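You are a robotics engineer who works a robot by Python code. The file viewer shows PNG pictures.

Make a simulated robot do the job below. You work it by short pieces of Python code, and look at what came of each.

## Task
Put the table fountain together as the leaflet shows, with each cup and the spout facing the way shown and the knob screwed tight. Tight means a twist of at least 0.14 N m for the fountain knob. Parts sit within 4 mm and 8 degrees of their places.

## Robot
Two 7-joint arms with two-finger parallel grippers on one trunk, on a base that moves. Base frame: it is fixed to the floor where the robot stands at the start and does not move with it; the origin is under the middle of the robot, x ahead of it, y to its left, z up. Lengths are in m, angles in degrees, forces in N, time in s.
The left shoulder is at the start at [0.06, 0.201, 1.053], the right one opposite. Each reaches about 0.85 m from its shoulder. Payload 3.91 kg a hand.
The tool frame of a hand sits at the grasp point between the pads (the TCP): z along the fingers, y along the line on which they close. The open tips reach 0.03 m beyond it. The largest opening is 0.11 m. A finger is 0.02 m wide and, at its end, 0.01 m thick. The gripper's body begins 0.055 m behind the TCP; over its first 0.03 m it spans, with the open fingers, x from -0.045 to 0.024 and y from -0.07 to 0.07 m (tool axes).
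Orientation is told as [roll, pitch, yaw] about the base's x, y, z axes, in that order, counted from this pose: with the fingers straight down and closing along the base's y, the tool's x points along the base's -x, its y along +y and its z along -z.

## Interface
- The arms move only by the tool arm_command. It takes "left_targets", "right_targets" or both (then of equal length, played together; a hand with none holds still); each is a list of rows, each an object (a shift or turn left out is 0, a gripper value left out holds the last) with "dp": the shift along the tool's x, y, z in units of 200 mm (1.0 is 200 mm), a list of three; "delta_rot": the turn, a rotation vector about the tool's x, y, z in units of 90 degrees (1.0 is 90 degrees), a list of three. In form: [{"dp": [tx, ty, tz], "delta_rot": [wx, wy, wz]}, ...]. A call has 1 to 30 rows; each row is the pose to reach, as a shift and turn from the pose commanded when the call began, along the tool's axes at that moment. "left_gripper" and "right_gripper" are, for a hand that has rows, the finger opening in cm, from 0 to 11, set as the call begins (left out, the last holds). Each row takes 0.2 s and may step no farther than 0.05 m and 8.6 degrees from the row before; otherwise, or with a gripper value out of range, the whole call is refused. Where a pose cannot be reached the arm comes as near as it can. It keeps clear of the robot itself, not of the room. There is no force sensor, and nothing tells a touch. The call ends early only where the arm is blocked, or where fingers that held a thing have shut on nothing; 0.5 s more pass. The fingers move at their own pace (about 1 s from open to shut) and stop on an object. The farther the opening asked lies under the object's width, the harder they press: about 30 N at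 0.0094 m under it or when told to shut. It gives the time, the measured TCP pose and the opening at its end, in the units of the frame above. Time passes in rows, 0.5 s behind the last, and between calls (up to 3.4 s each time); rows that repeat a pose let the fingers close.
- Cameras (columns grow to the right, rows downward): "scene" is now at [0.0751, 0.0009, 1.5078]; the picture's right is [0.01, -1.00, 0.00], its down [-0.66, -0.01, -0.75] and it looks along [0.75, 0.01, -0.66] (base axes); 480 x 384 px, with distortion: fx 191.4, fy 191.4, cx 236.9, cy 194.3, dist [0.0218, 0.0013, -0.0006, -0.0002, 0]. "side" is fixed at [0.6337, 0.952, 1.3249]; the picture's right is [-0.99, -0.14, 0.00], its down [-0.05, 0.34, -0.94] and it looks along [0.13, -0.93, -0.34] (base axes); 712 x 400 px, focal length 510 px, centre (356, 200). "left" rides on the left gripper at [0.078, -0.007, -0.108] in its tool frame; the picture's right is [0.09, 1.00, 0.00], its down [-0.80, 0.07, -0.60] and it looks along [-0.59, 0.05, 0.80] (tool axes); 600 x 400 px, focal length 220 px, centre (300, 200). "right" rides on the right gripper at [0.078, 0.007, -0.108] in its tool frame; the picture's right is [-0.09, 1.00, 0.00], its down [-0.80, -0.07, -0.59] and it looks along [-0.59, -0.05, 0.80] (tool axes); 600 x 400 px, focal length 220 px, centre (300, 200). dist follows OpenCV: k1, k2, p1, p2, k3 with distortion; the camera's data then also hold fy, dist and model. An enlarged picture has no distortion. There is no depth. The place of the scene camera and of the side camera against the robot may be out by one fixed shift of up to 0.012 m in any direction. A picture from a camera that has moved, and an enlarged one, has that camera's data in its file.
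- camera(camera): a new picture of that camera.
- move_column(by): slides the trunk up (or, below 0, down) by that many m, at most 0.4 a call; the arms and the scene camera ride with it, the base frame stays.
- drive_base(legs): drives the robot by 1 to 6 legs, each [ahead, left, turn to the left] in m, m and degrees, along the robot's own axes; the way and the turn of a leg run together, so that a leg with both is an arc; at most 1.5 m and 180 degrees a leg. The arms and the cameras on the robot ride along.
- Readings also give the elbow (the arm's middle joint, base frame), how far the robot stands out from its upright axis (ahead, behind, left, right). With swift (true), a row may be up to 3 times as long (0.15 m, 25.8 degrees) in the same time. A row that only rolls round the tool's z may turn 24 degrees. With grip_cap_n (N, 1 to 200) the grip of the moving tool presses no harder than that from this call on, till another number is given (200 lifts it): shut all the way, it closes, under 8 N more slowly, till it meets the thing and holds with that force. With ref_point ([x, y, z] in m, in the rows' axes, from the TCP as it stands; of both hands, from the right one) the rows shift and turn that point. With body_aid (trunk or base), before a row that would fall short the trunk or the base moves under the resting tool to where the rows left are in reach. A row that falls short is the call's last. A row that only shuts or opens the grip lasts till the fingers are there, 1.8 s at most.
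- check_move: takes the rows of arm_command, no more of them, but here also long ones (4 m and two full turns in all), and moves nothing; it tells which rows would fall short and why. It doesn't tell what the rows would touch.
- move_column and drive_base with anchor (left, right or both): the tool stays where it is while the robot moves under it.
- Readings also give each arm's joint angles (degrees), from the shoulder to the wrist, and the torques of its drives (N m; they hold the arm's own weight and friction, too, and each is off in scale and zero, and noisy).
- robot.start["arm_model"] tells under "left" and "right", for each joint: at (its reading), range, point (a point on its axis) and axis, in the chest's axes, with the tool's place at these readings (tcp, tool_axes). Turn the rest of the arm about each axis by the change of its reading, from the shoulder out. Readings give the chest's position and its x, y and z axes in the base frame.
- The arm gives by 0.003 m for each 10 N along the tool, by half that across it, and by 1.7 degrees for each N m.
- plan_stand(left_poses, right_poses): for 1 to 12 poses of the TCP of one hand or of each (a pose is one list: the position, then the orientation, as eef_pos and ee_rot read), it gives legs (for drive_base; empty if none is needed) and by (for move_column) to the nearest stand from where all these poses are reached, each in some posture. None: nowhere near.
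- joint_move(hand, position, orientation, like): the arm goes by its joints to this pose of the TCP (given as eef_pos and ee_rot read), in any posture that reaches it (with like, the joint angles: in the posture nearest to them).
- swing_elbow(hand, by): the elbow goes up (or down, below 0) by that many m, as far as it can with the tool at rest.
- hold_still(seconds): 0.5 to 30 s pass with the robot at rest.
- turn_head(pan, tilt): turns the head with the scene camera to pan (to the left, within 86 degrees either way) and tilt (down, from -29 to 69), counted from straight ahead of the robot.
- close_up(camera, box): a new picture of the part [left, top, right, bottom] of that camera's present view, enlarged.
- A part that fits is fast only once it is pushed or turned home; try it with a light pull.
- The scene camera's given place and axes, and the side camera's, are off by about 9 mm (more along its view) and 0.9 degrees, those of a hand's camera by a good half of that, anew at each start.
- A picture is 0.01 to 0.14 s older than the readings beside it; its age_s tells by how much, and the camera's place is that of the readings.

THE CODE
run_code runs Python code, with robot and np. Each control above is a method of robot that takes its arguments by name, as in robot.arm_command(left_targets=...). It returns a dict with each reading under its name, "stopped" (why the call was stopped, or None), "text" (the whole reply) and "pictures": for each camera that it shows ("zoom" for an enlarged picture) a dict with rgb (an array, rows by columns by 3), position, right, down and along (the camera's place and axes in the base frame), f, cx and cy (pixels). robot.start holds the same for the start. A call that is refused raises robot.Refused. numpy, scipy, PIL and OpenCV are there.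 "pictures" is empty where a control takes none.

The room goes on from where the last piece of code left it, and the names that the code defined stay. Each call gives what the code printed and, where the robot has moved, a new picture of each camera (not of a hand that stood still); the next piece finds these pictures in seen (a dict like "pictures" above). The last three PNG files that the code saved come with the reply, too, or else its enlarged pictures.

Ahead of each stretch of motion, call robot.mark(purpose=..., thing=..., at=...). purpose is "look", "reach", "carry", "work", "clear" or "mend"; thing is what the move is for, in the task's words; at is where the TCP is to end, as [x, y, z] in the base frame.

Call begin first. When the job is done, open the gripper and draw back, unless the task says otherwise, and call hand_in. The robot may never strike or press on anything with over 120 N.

Request:
begin()

```text
The code runs in /workdir/runs/start0.
clock: 0.0
left_eef_pos: [0.4042, 0.1906, 1.2386]
left_ee_rot: [0.0, 0.2, 0.0]
left_finger_gap: 0.1102
left_joint angles: [-23.1, 10.2, -0.2, 73.9, -18.9, 103.2, 19.7]
left_joint torques: [-3.05, -6.55, 1.41, -6.67, -0.03, 0.05, 0.05]
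left_elbow: [0.1149, 0.2954, 1.3736]
right_eef_pos: [0.4191, -0.1499, 1.2315]
right_ee_rot: [0.0, 0.1, 0.0]
right_finger_gap: 0.1102
right_joint angles: [-14.5, 15.8, 16.7, 71.5, -22.2, 103.1, 27.8]
right_joint torques: [-3.67, -8.13, 3.07, -5.52, -0.03, -0.14, -0.03]
right_elbow: [0.1489, -0.2926, 1.369]
trunk travel left (down, up): [-0.497, 0.093]
robot x, y, heading: [0.0006, -0.0011, -0.3]
stands out: [0.47, 0.287, 0.367, 0.369]
chest position: [0.0014, -0.0002, 1.0526]
chest axes: [[1.0, 0.0, -0.0015], [0.0, 1.0, -0.0001], [0.0015, 0.0001, 1.0]]
head pan, tilt: [0.4, 41.1]
at 0 s; pictures: scene, right, left, side
```

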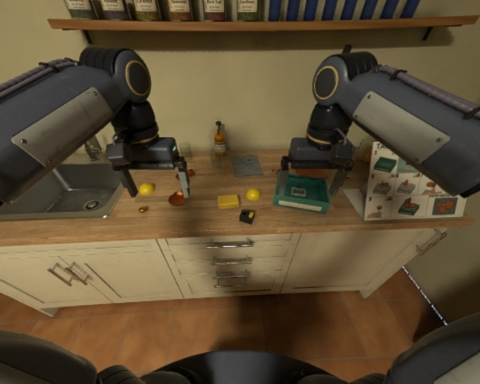

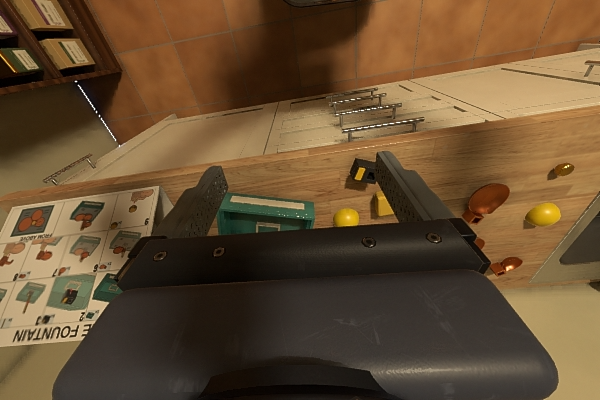

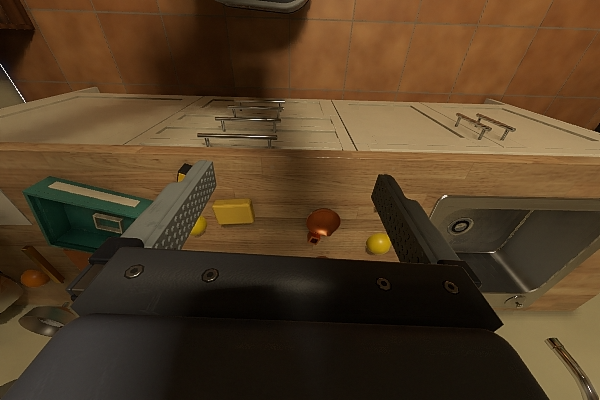

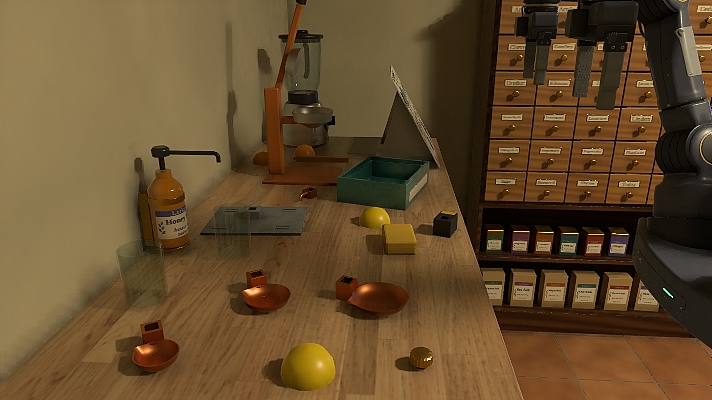

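```python
from PIL import Image
import cv2
def save(p,name):
    Image.fromarray(p['rgb'] if isinstance(p,dict) else p).save(name)
print(robot.start.keys())
print(robot.start['arm_model'])
r=robot.close_up(camera='right',box=[0,170,180,350])
p=r['pictures']['zoom']; print({k:(v if k!='rgb' else v.shape) for k,v in p.items()})
save(np.ascontiguousarray(p['rgb'][::-1,::-1]),'a.png')
r=robot.close_up(camera='scene',box=[355,130,475,226])
save(r['pictures']['zoom'],'b.png')
print(r['text'])
```

```text
dict_keys(['stopped', 'text', 'clock', 'left_eef_pos', 'left_ee_rot', 'left_finger_gap', 'left_joint angles', 'left_joint torques', 'left_elbow', 'right_eef_pos', 'right_ee_rot', 'right_finger_gap', 'right_joint angles', 'right_joint torques', 'right_elbow', 'trunk travel left (down, up)', 'robot x, y, heading', 'stands out', 'chest position', 'chest axes', 'head pan, tilt', 'pictures', 'arm_model'])
{'left': {'at': [-23.12, 10.18, -0.21, 73.91, -18.9, 103.24, 19.72], 'range': [[-129.0, 129.0], [-84.0, 118.0], [-147.0, 147.0], [2.0, 152.0], [-164.0, 164.0], [-115.0, 115.0], [-172.0, 172.0]], 'point': [[0.0587, 0.1462, -0.1509], [0.0584, 0.2013, 0.0003], [0.0748, 0.2289, 0.0965], [0.1129, 0.2933, 0.321], [0.2044, 0.2605, 0.344], [0.3987, 0.1908, 0.393], [0.3988, 0.1908, 0.323]], 'axis': [[-0.0014, 0.3428, 0.9394], [0.3931, 0.864, -0.3147], [-0.1612, -0.2722, -0.9487], [0.3898, 0.8655, -0.3146], [-0.9159, 0.3285, -0.2309], [0.3375, 0.9413, 0.0007], [-0.002, 0.0, 1.0]], 'slides': [False, False, False, False, False, False, False], 'tcp': [0.3991, 0.1908, 0.188], 'tool_axes': [[-1.0, 0.0001, -0.002], [0.0001, 1.0, 0.0], [0.002, 0.0, -1.0]]}, 'right': {'at': [-14.49, 15.78, 16.71, 71.51, -22.16, 103.14, 27.81], 'range': [[-129.0, 129.0], [-84.0, 118.0], [-147.0, 147.0], [2.0, 152.0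], [-164.0, 164.0], [-115.0, 115.0], [-172.0, 172.0]], 'point': [[0.0587, -0.1463, -0.1509], [0.0584, -0.2015, 0.0003], [0.085, -0.2285, 0.0944], [0.1469, -0.2914, 0.3139], [0.2329, -0.2461, 0.3367], [0.4156, -0.1498, 0.3853], [0.4158, -0.1498, 0.3153]], 'axis': [[0.0014, 0.343, -0.9394], [-0.2507, 0.9095, 0.3317], [0.2619, -0.2661, 0.9277], [-0.5082, 0.7792, 0.367], [0.8612, 0.4538, 0.2289], [-0.4662, 0.8847, -0.0002], [0.0016, 0.0006, -1.0]], 'slides': [False, False, False, False, False, False, False], 'tcp': [0.416, -0.1497, 0.1803], 'tool_axes': [[-1.0, 0.0004, -0.0016], [0.0004, 1.0, 0.0006], [0.0016, 0.0006, -1.0]]}}
{'position': array([ 0.3413, -0.1437,  1.3402]), 'right': array([ 0.0902,  0.9959, -0.0012]), 'down': array([ 0.8022, -0.0719,  0.5927]), 'along': array([ 0.5902, -0.0544, -0.8054]), 'f': 489.4, 'cx': 666.7, 'cy': 66.7, 'age_s': 0.028, 'rgb': (400, 600, 3)}
4.04 times; it has an f, cx and cy of its own
at 0 s; pictures: a.png, b.png
```

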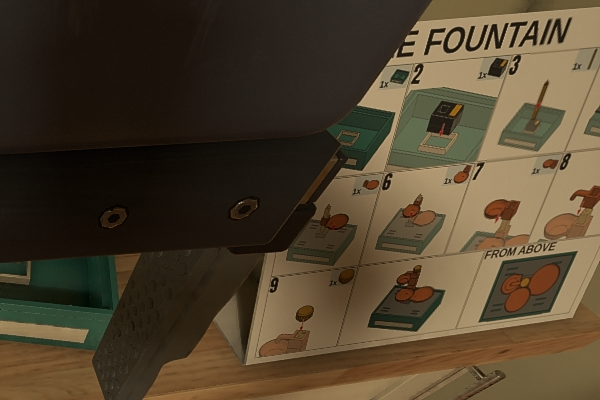

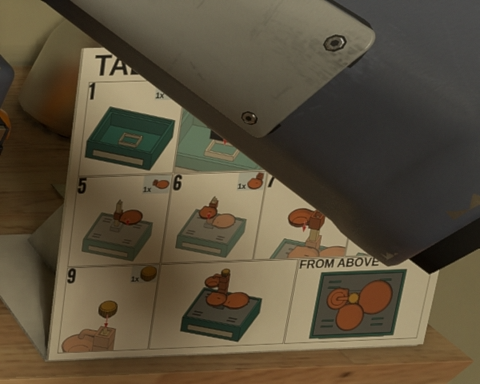

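```python
def zoom(cam,box,name=None,flip=False,scale=1):
    r=robot.close_up(camera=cam,box=box)
    p=r['pictures']['zoom']
    im=p['rgb']
    if flip: im=np.ascontiguousarray(im[::-1,::-1])
    if scale!=1: im=cv2.resize(im,None,fx=scale,fy=scale,interpolation=cv2.INTER_CUBIC)
    if name: save(im,name)
    return p
zoom('right',[45,255,135,315],'a.png',True,2)
zoom('right',[0,265,75,315],'b.png',True,2)
zoom('right',[0,225,90,285],'c.png',True,2)
```

```text
at 0 s; pictures: a.png, b.png, c.png
```

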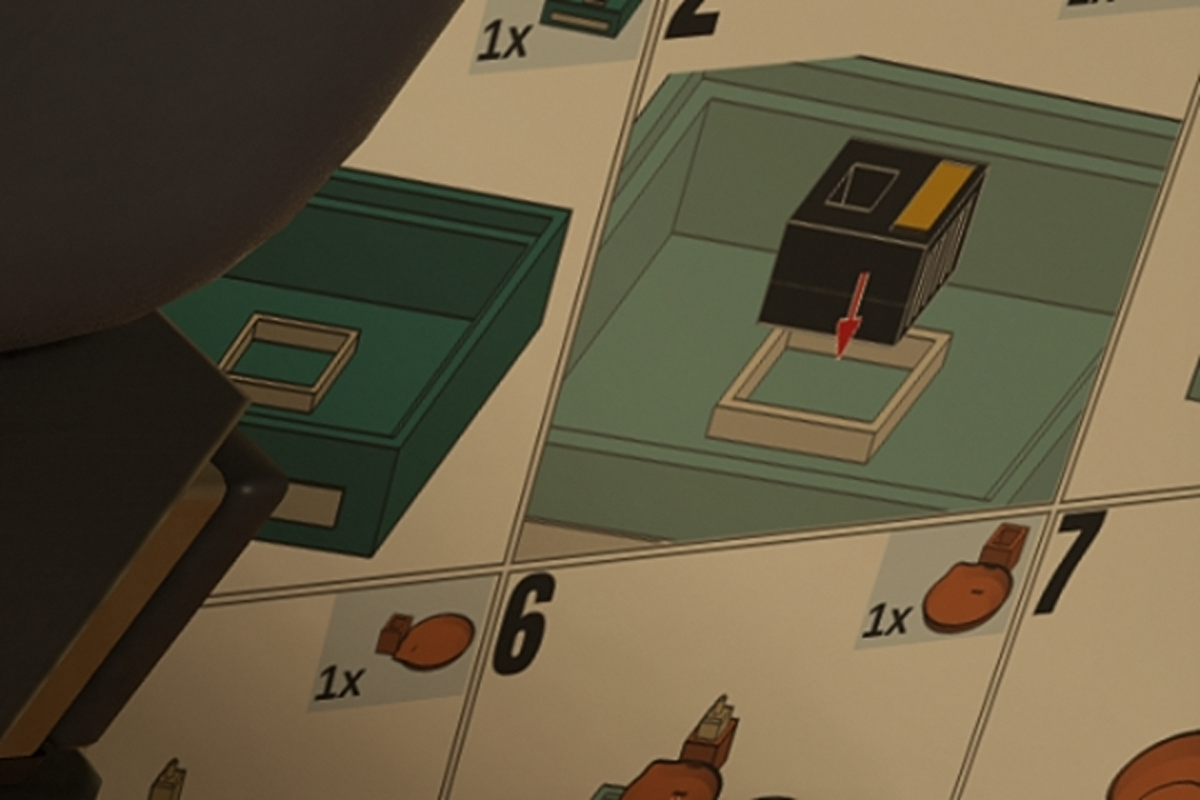

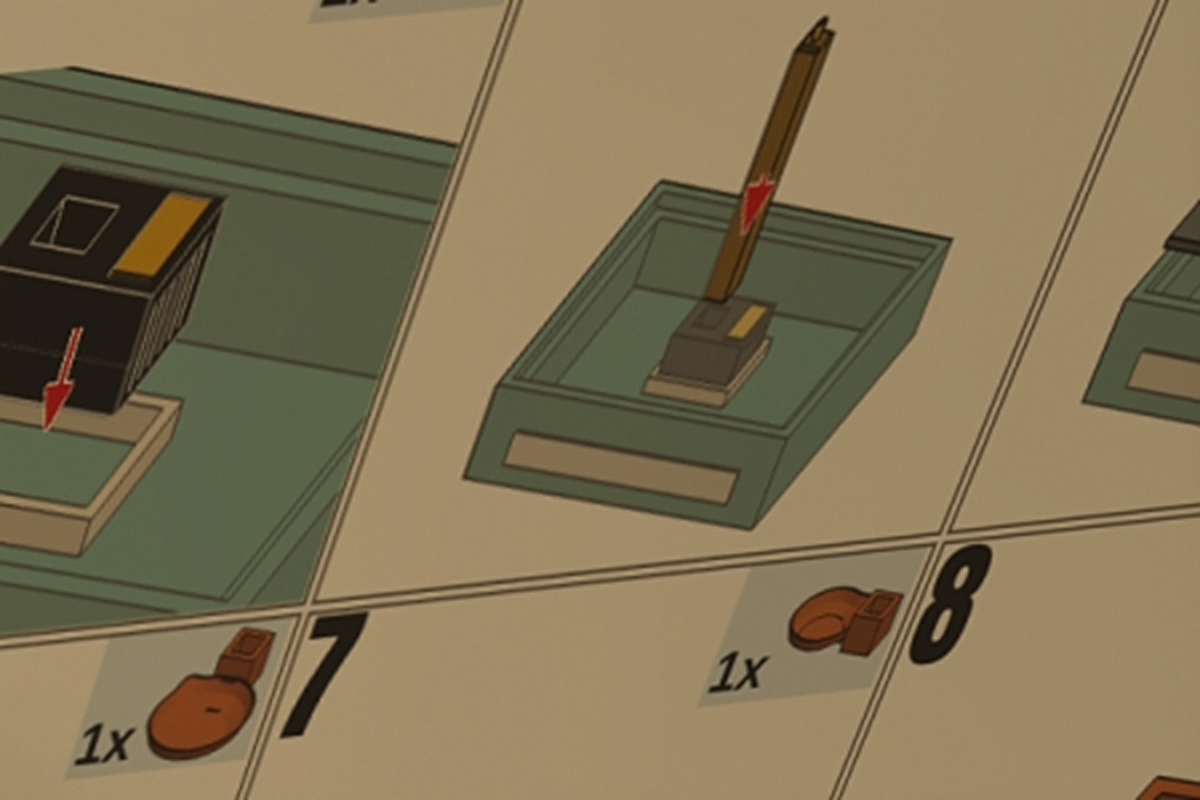

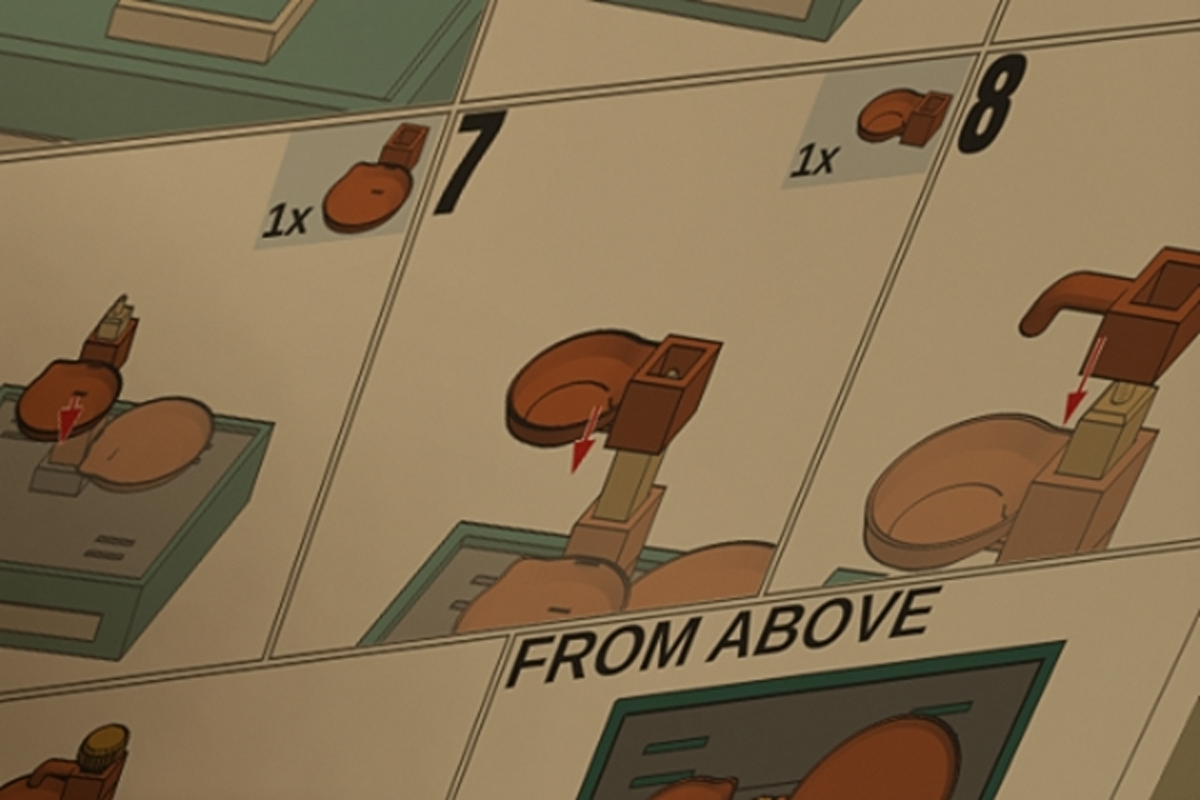

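```python
zoom('right',[0,195,75,245],'a.png',True,2)
zoom('right',[60,185,165,255],'b.png',True,2)
zoom('scene',[400,180,470,222],'c.png',False,2.5)
```

```text
at 0 s; pictures: a.png, b.png, c.png
```

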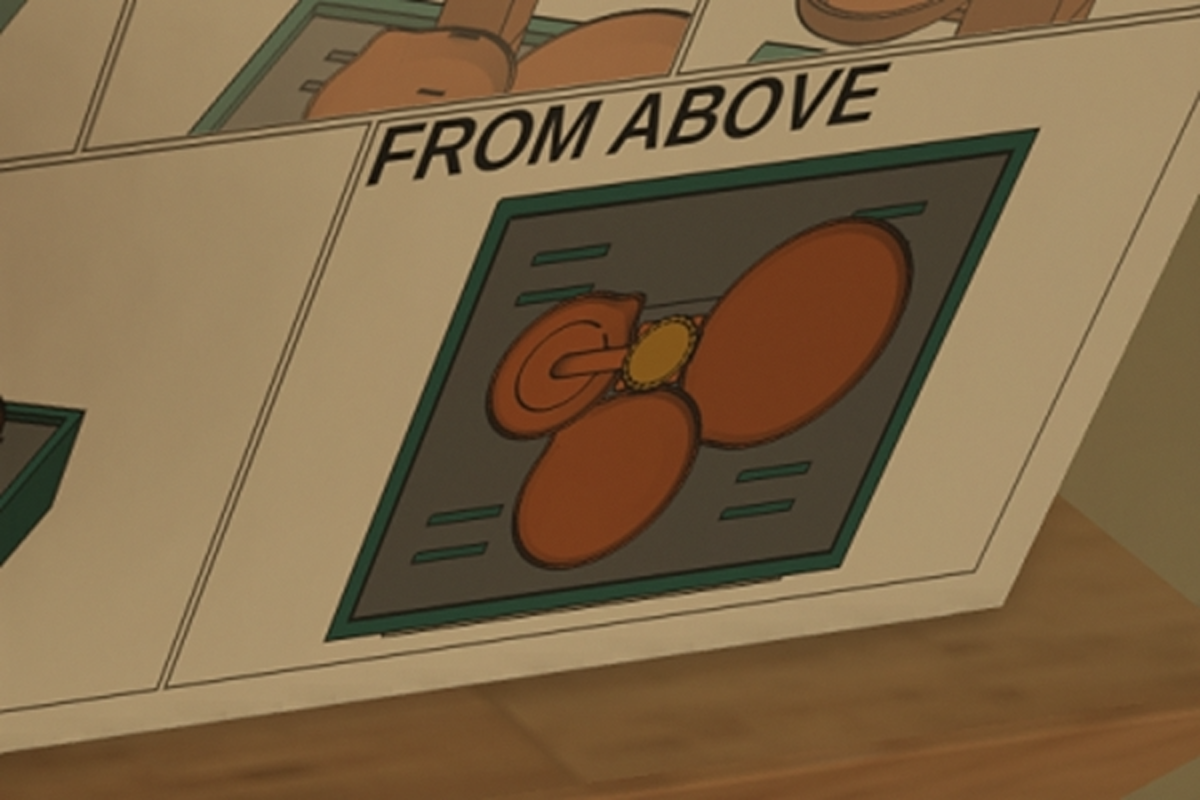

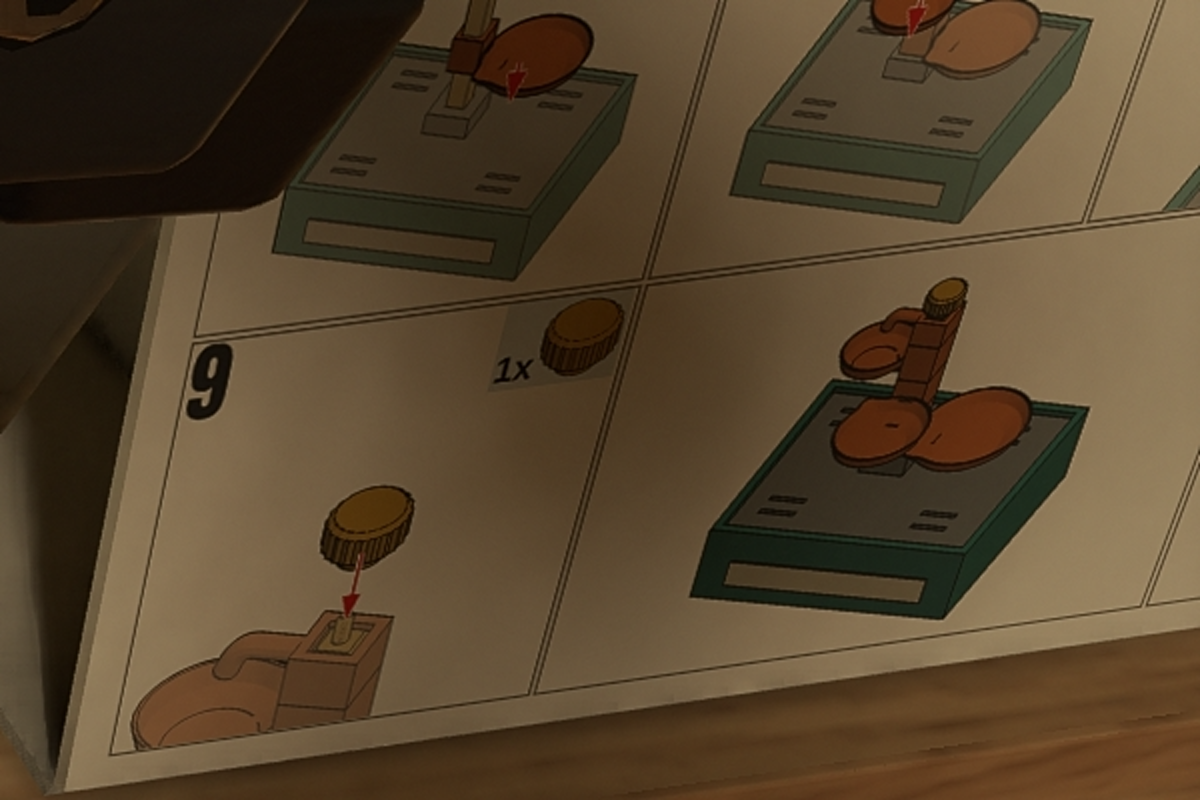

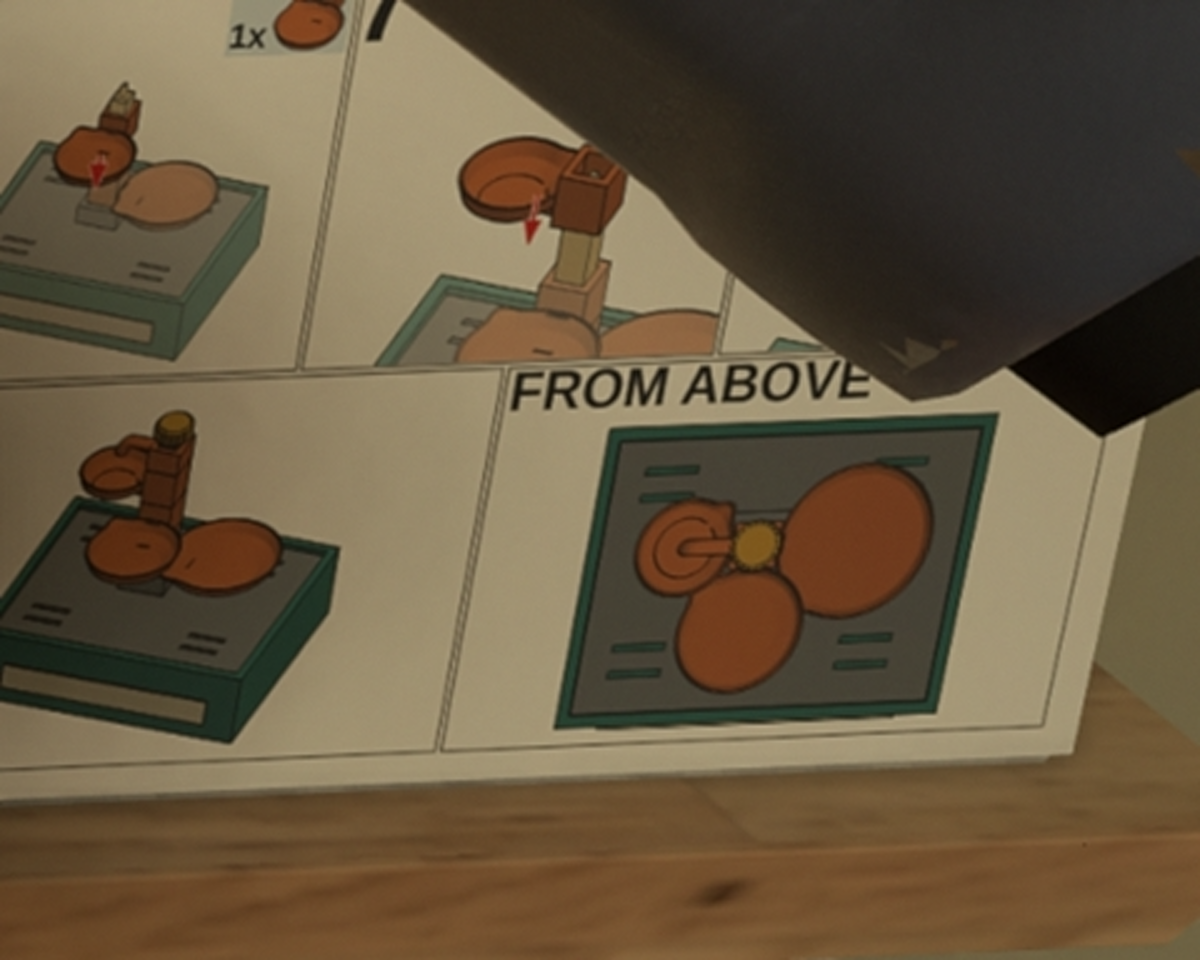

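```python
zoom('side',[240,130,470,245],'a.png',False,2)
zoom('side',[190,180,330,250],'b.png',False,2)
zoom('side',[110,240,450,400],'c.png',False,2)
```

```text
at 0 s; pictures: a.png, b.png, c.png
```

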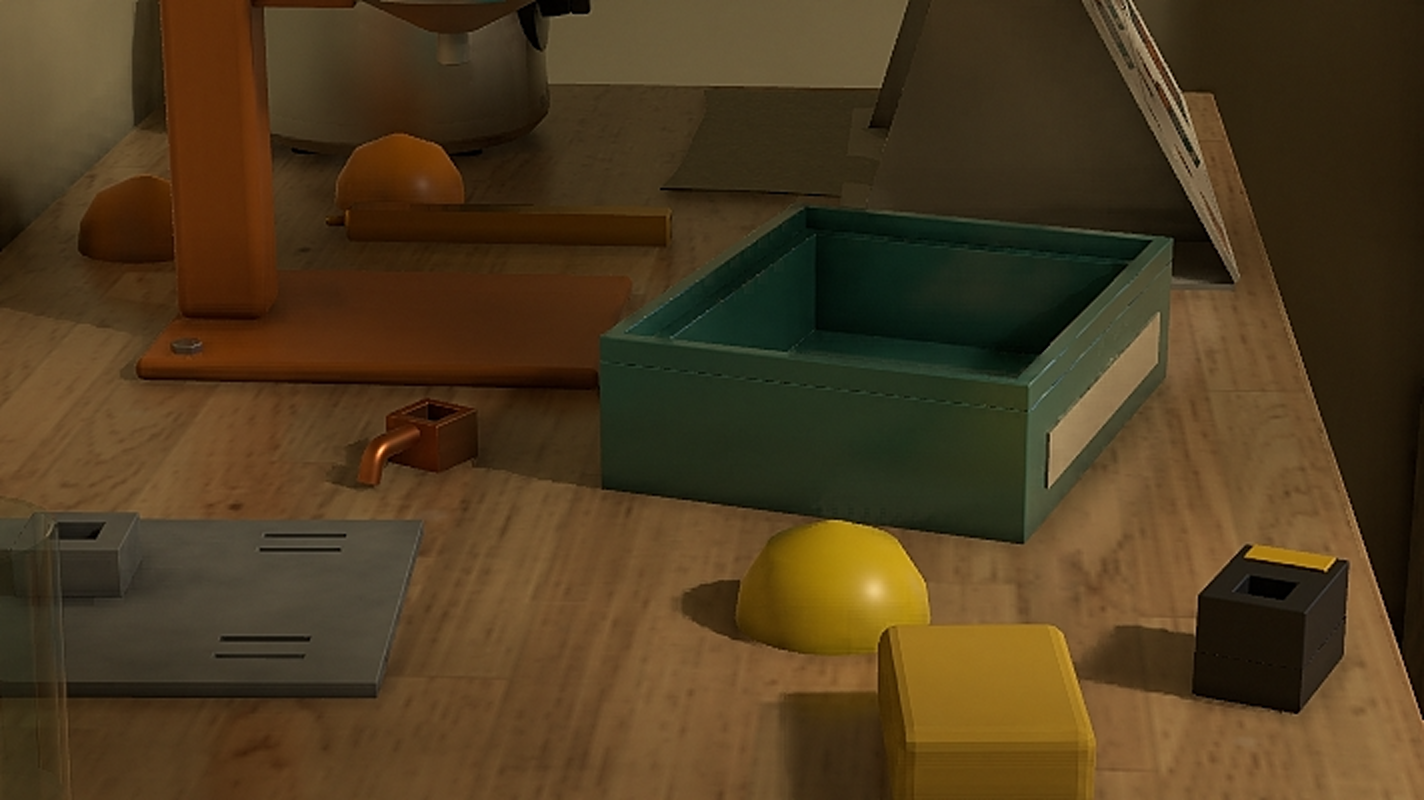

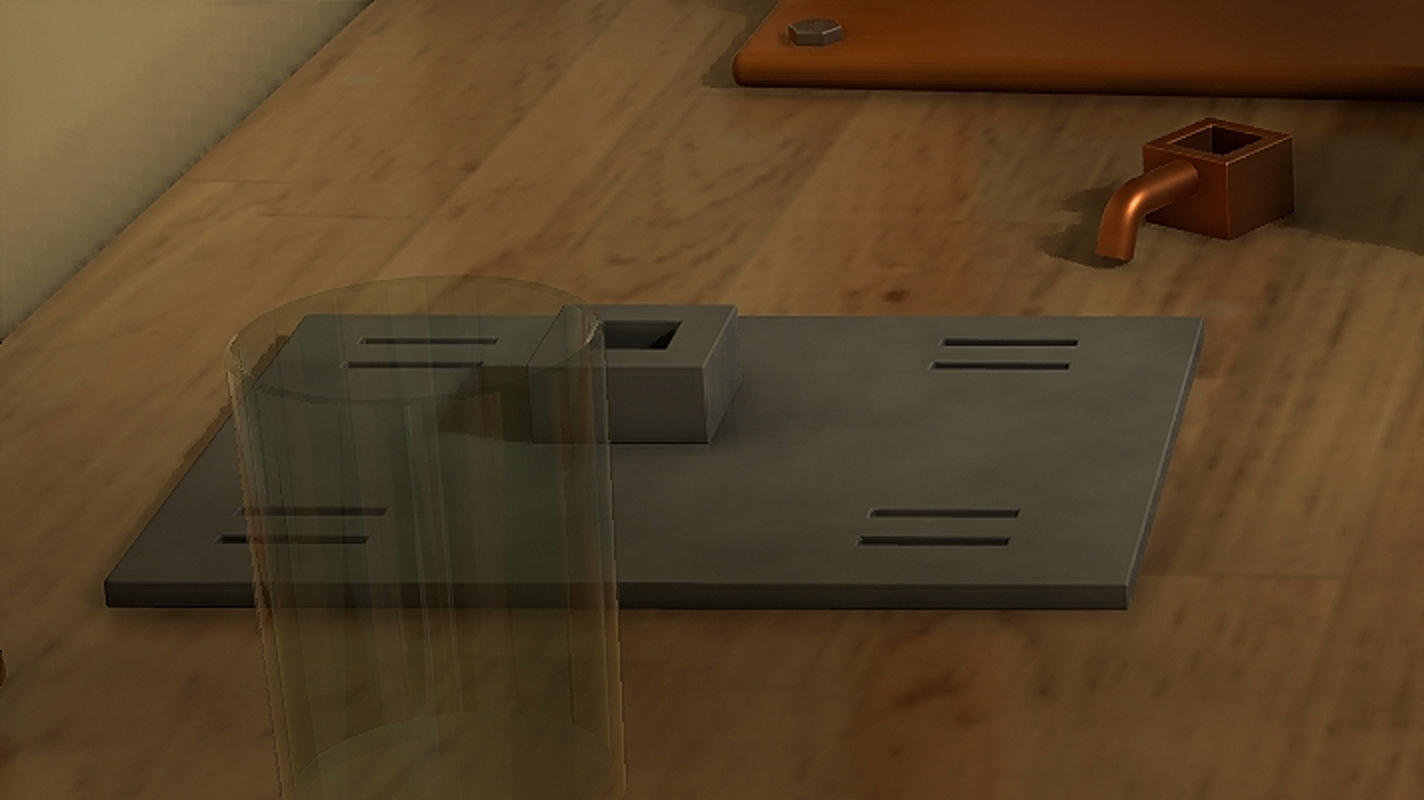

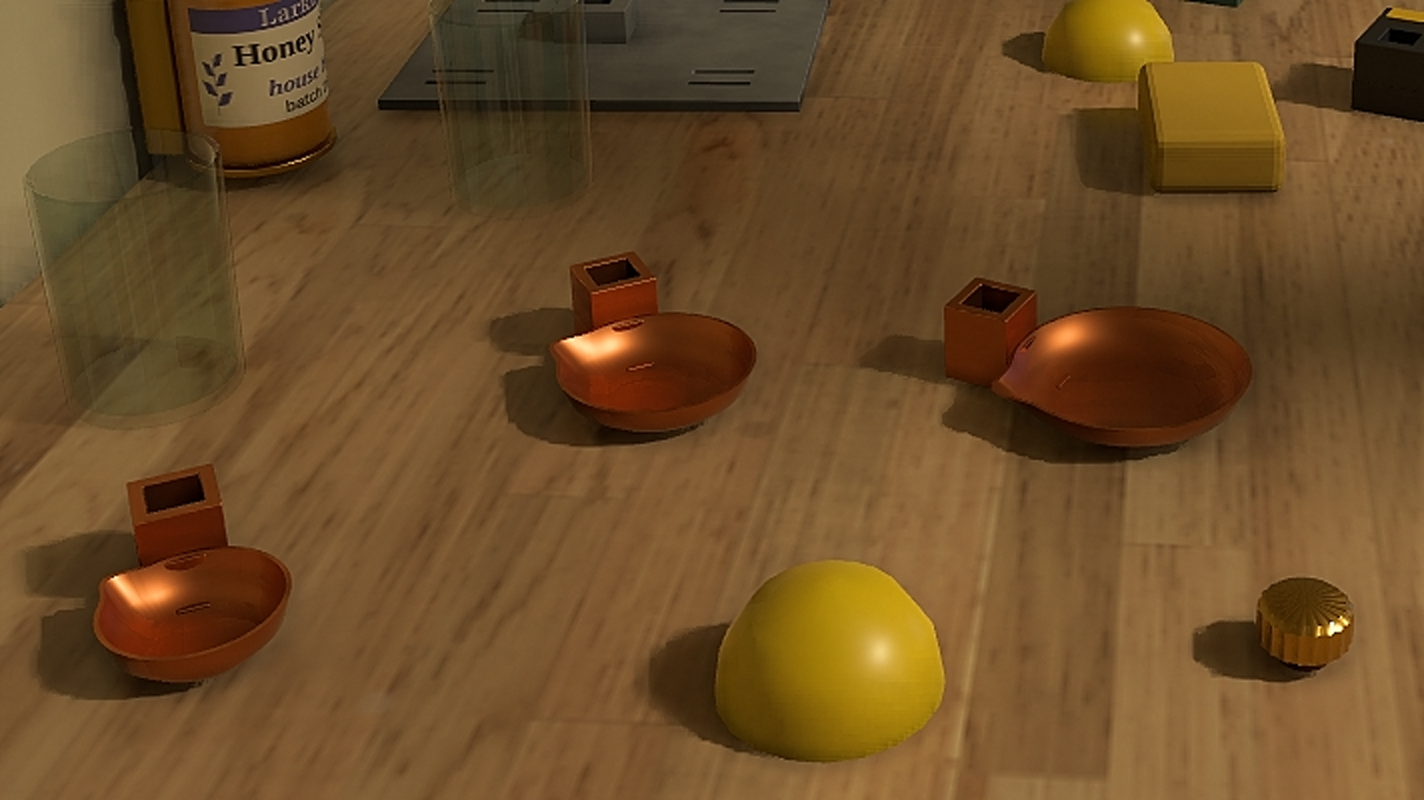

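```python
zoom('scene',[215,135,335,231],'a.png',False,2.5)
zoom('scene',[120,135,240,231],'b.png',False,2.5)
zoom('left',[0,150,210,310],'c.png',True,2)
```

```text
at 0 s; pictures: a.png, b.png, c.png
```

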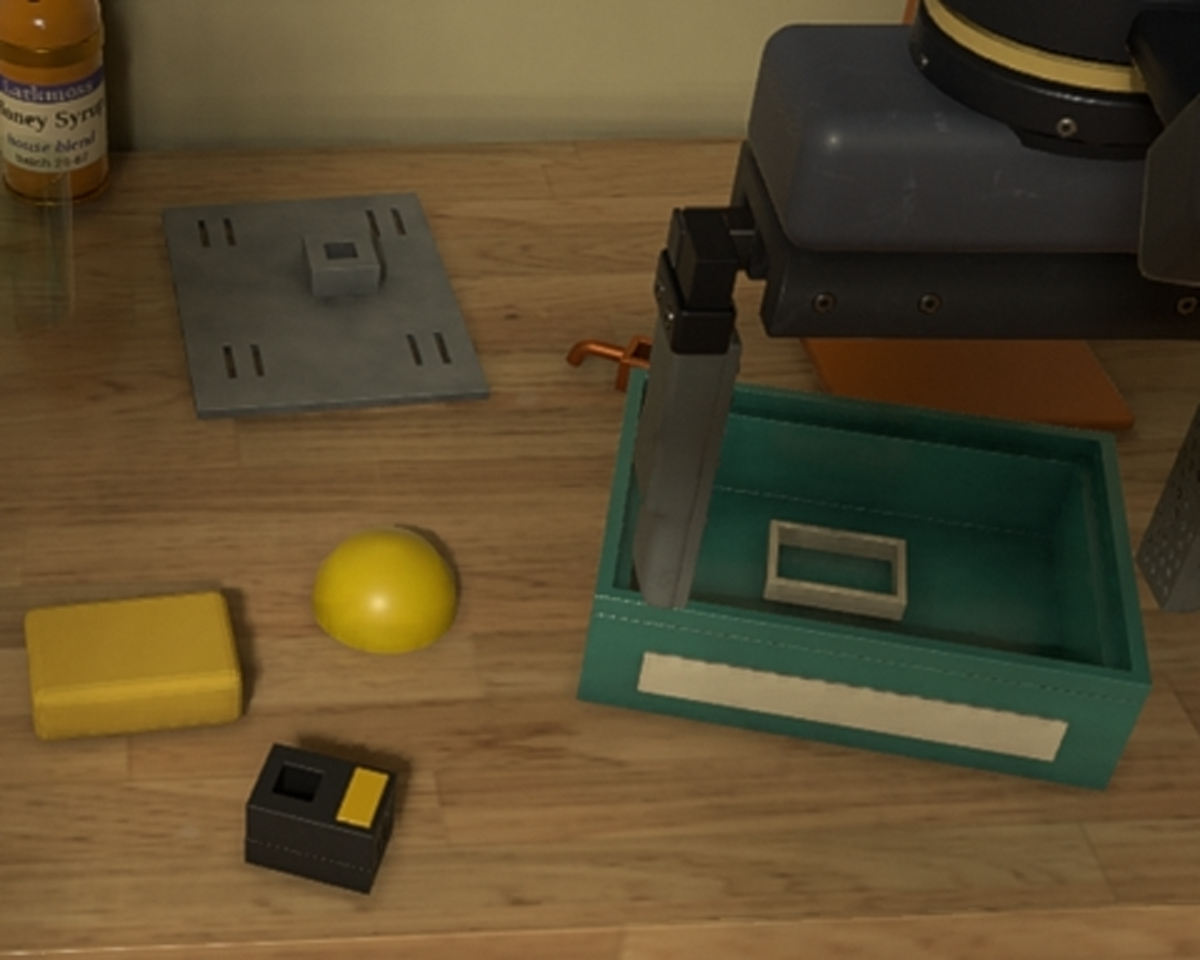

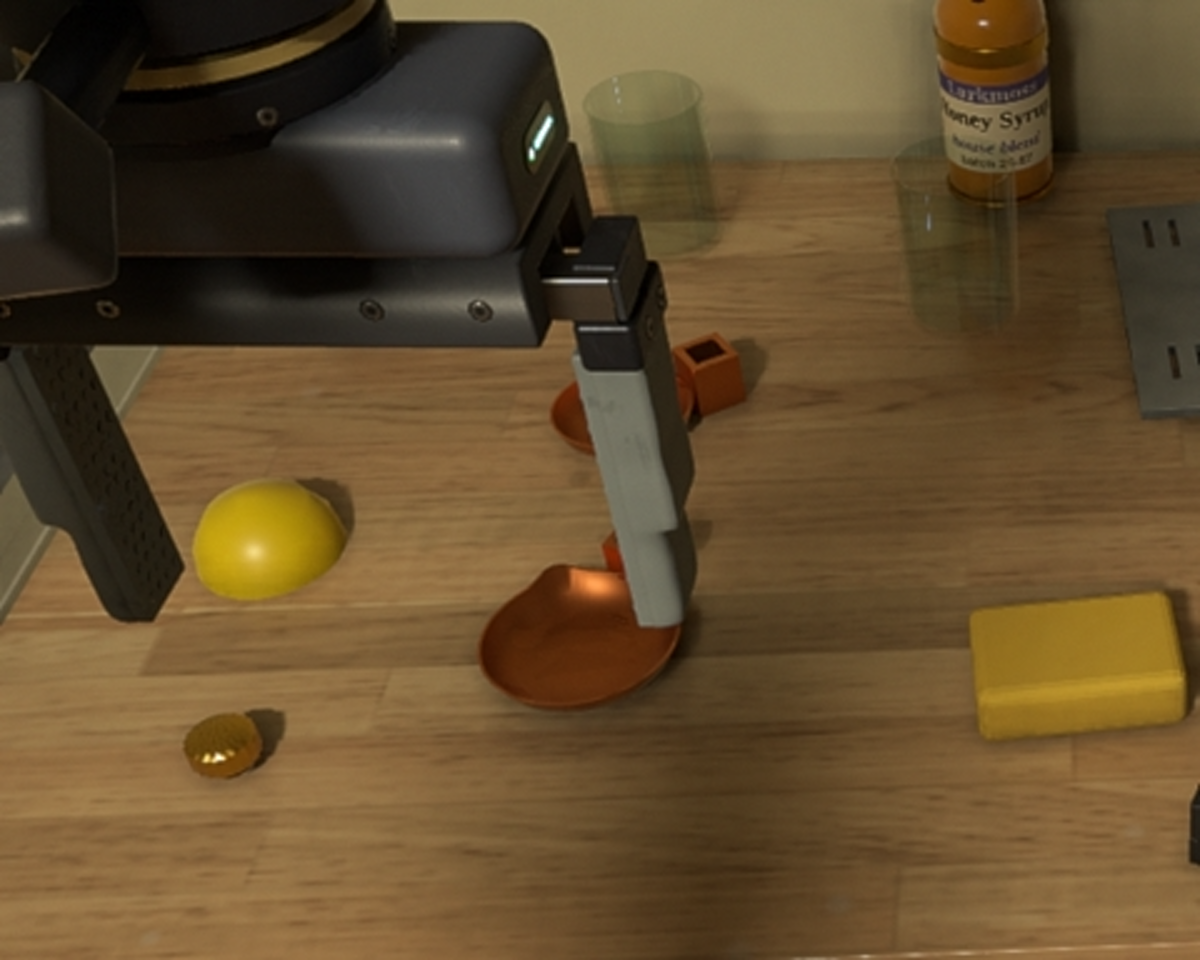

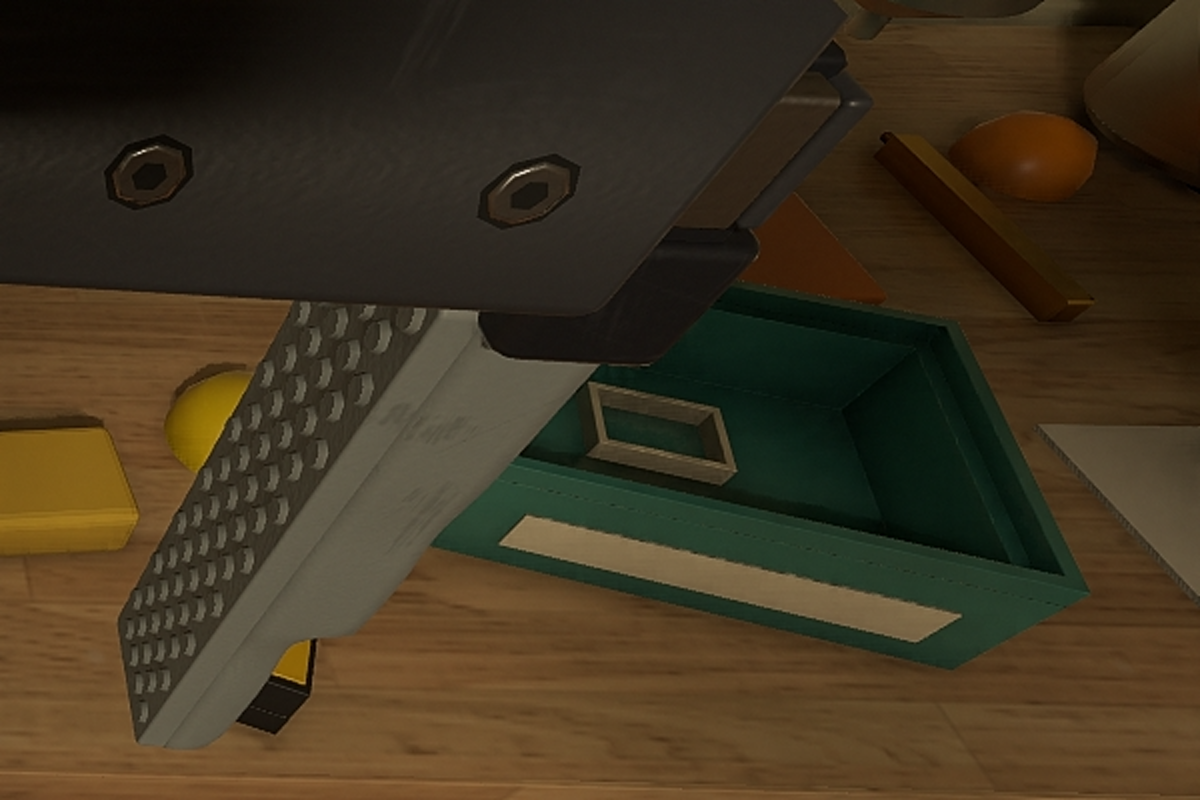

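```python
import time, pickle
from scipy.spatial.transform import Rotation as Rot
from scipy.optimize import least_squares
np.set_printoptions(precision=4,suppress=True,linewidth=150)
SZ={'scene':(480,384),'side':(712,400),'left':(600,400),'right':(600,400)}
V={}
state=dict(robot.start)
def mosaic(cam,name,box=None,n=4):
    W,H=SZ[cam]; tw,th=W/n,H/n
    if box is None: box=[0,0,W,H]
    nx=int(np.ceil((box[2]-box[0])/tw-1e-6)); ny=int(np.ceil((box[3]-box[1])/th-1e-6))
    x0=max(0,min(box[0],W-nx*tw)); y0=max(0,min(box[1],H-ny*th))
    tiles=[]
    for j in range(ny):
        for i in range(nx):
            b=[x0+i*tw,y0+j*th,x0+(i+1)*tw,y0+(j+1)*th]
            p=robot.close_up(camera=cam,box=[float(x) for x in b])['pictures']['zoom']; tiles.append(p)
    f=np.mean([t['f'] for t in tiles])
    xs0=min(-t['cx']/t['f'] for t in tiles); xs1=max((W-t['cx'])/t['f'] for t in tiles)
    ys0=min(-t['cy']/t['f'] for t in tiles); ys1=max((H-t['cy'])/t['f'] for t in tiles)
    cx,cy=-xs0*f,-ys0*f; w,h=int(round((xs1-xs0)*f)),int(round((ys1-ys0)*f))
    im=np.zeros((h,w,3),np.uint8)
    for t in tiles:
        s=f/t['f']; M=np.array([[s,0,cx-t['cx']*s+0.5*s-0.5],[0,s,cy-t['cy']*s+0.5*s-0.5]])
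        a=cv2.warpAffine(t['rgb'],M,(w,h),flags=cv2.INTER_CUBIC,borderMode=cv2.BORDER_REPLICATE)
        m=cv2.warpAffine(np.ones((H,W),np.uint8),M,(w,h),flags=cv2.INTER_NEAREST)>0
        im[m]=a[m]
    t=tiles[0]
    R=np.array([t['right'],t['down'],t['along']]).T; u,_,vt=np.linalg.svd(R); R=u@vt
    V[name]=dict(cam=cam,rgb=im,f=f,cx=cx,cy=cy,pos=np.array(t['position']),R=R,state={k:v for k,v in state.items() if k not in('pictures','arm_model','text')})
    return V[name]
t=time.time()
for c in ['left','right','side']:
    v=mosaic(c,c+'0'); print(c,v['rgb'].shape,v['f'],v['cx'],v['cy'],v['pos'],time.time()-t)
v=mosaic('scene','scene0',[80,110,480,302],6); print(v['rgb'].shape,v['f'],v['cx'],v['cy'],time.time()-t)
save(V['scene0']['rgb'],'a.png')
for c,p in robot.start['pictures'].items(): print(c,{k:v for k,v in p.items() if k!='rgb'})
```

```text
left (1600, 2400, 3) 881.0 1200.0 800.0 [0.3249 0.1835 1.3472] 14.03459358215332
right (1600, 2400, 3) 881.0 1200.0 800.0 [ 0.3413 -0.1437  1.3402] 25.812819242477417
side (1600, 2848, 3) 2040.7 1424.0 800.0 [0.6337 0.952  1.3249] 39.87875771522522
(1153, 2369, 3) 1155.3333333333333 938.1443036509864 506.3473209641061 51.115424156188965
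scene {'position': array([0.0751, 0.0009, 1.5078]), 'right': array([ 0.0076, -1.    ,  0.0001]), 'down': array([-0.6583, -0.0051, -0.7527]), 'along': array([ 0.7527,  0.0057, -0.6584]), 'f': 191.4, 'cx': 236.9, 'cy': 194.3, 'fy': 191.4, 'dist': array([ 0.0218,  0.0013, -0.0006, -0.0002,  0.    ]), 'model': 'radial', 'age_s': 0.042}
right {'position': array([ 0.3413, -0.1437,  1.3402]), 'right': array([ 0.0902,  0.9959, -0.0012]), 'down': array([ 0.8022, -0.0719,  0.5927]), 'along': array([ 0.5902, -0.0544, -0.8054]), 'f': 220.2, 'cx': 300.0, 'cy': 200.0, 'age_s': 0.028}
left {'position': array([0.3249, 0.1835, 1.3472]), 'right': array([-0.0868,  0.9962,  0.0012]), 'down': array([0.8015, 0.0692, 0.5941]), 'along': array([ 0.5917,  0.0525, -0.8044]), 'f': 220.2, 'cx': 300.0, 'cy': 200.0, 'age_s': 0.043}
side {'position': array([0.6337, 0.952 , 1.3249]), 'right': array([-0.9904, -0.138 ,  0.    ]), 'down': array([-0.0467,  0.3353, -0.941 ]), 'along': array([ 0.1298, -0.932 , -0.3385]), 'f': 510.2, 'cx': 356.0, 'cy': 200.0, 'age_s': 0.063}
at 0 s; pictures: none, as the robot has not moved
```

```python
def crop(name,box,out=None,s=None,gamma=0.7,pts=None,lines=None,step=None,ret=False,maxw=1200,maxh=900):
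    v=V[name]; x0,y0,x1,y1=[int(round(b)) for b in box]
    if s is None: s=min(maxw/(x1-x0),maxh/(y1-y0))
    w,h=int((x1-x0)*s),int((y1-y0)*s)
    M=np.array([[s,0,-x0*s+0.5*s-0.5],[0,s,-y0*s+0.5*s-0.5]])
    im=cv2.warpAffine(v['rgb'],M,(w,h),flags=cv2.INTER_CUBIC if s>=1 else cv2.INTER_AREA)
    im=(255*(im/255.)**gamma).astype(np.uint8)
    if step is None:
        step=[k for k in [5,10,20,50,100,200,500] if k*s>=60][0]
    for x in range((x0//step+1)*step,x1,step):
        X=int((x-x0)*s); cv2.line(im,(X,0),(X,8),(255,255,255),1); cv2.putText(im,str(x),(X-15,22),cv2.FONT_HERSHEY_SIMPLEX,0.42,(255,255,255),1,cv2.LINE_AA)
    for y in range((y0//step+1)*step,y1,step):
        Y=int((y-y0)*s); cv2.line(im,(0,Y),(8,Y),(255,255,255),1); cv2.putText(im,str(y),(10,Y+4),cv2.FONT_HERSHEY_SIMPLEX,0.42,(255,255,255),1,cv2.LINE_AA)
    q=lambda p:(int(round(((p[0]-x0)*s-0.5)*16)),int(round(((p[1]-y0)*s-0.5)*16)))
    if pts is not None:
        for p in pts:
            if abs(p[0])<1e4 and abs(p[1])<1e4: cv2.circle(im,q(p),48,(255,0,255),1,cv2.LINE_AA,4)
    if lines is not None:
        for l in lines:
            if np.abs(np.array(l[:2])).max()<1e4: cv2.line(im,q(l[0]),q(l[1]),l[2] if len(l)>2 else (0,255,255),1,cv2.LINE_AA,4)
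    if out: save(im,out); CR[out]=(name,x0,y0,s); print(out,name,'origin',x0,y0,'scale',round(s,4))
    if ret: return im
CR={}
crop('scene0',[850,150,1650,750],'a.png',s=1.5)
crop('right0',[800,560,1600,1000],'b.png',s=1.5)
crop('side0',[1100,560,1900,1060],'c.png',s=1.5)
```

```text
a.png scene0 origin 850 150 scale 1.5
b.png right0 origin 800 560 scale 1.5
c.png side0 origin 1100 560 scale 1.5
at 0 s; pictures: a.png, b.png, c.png
```

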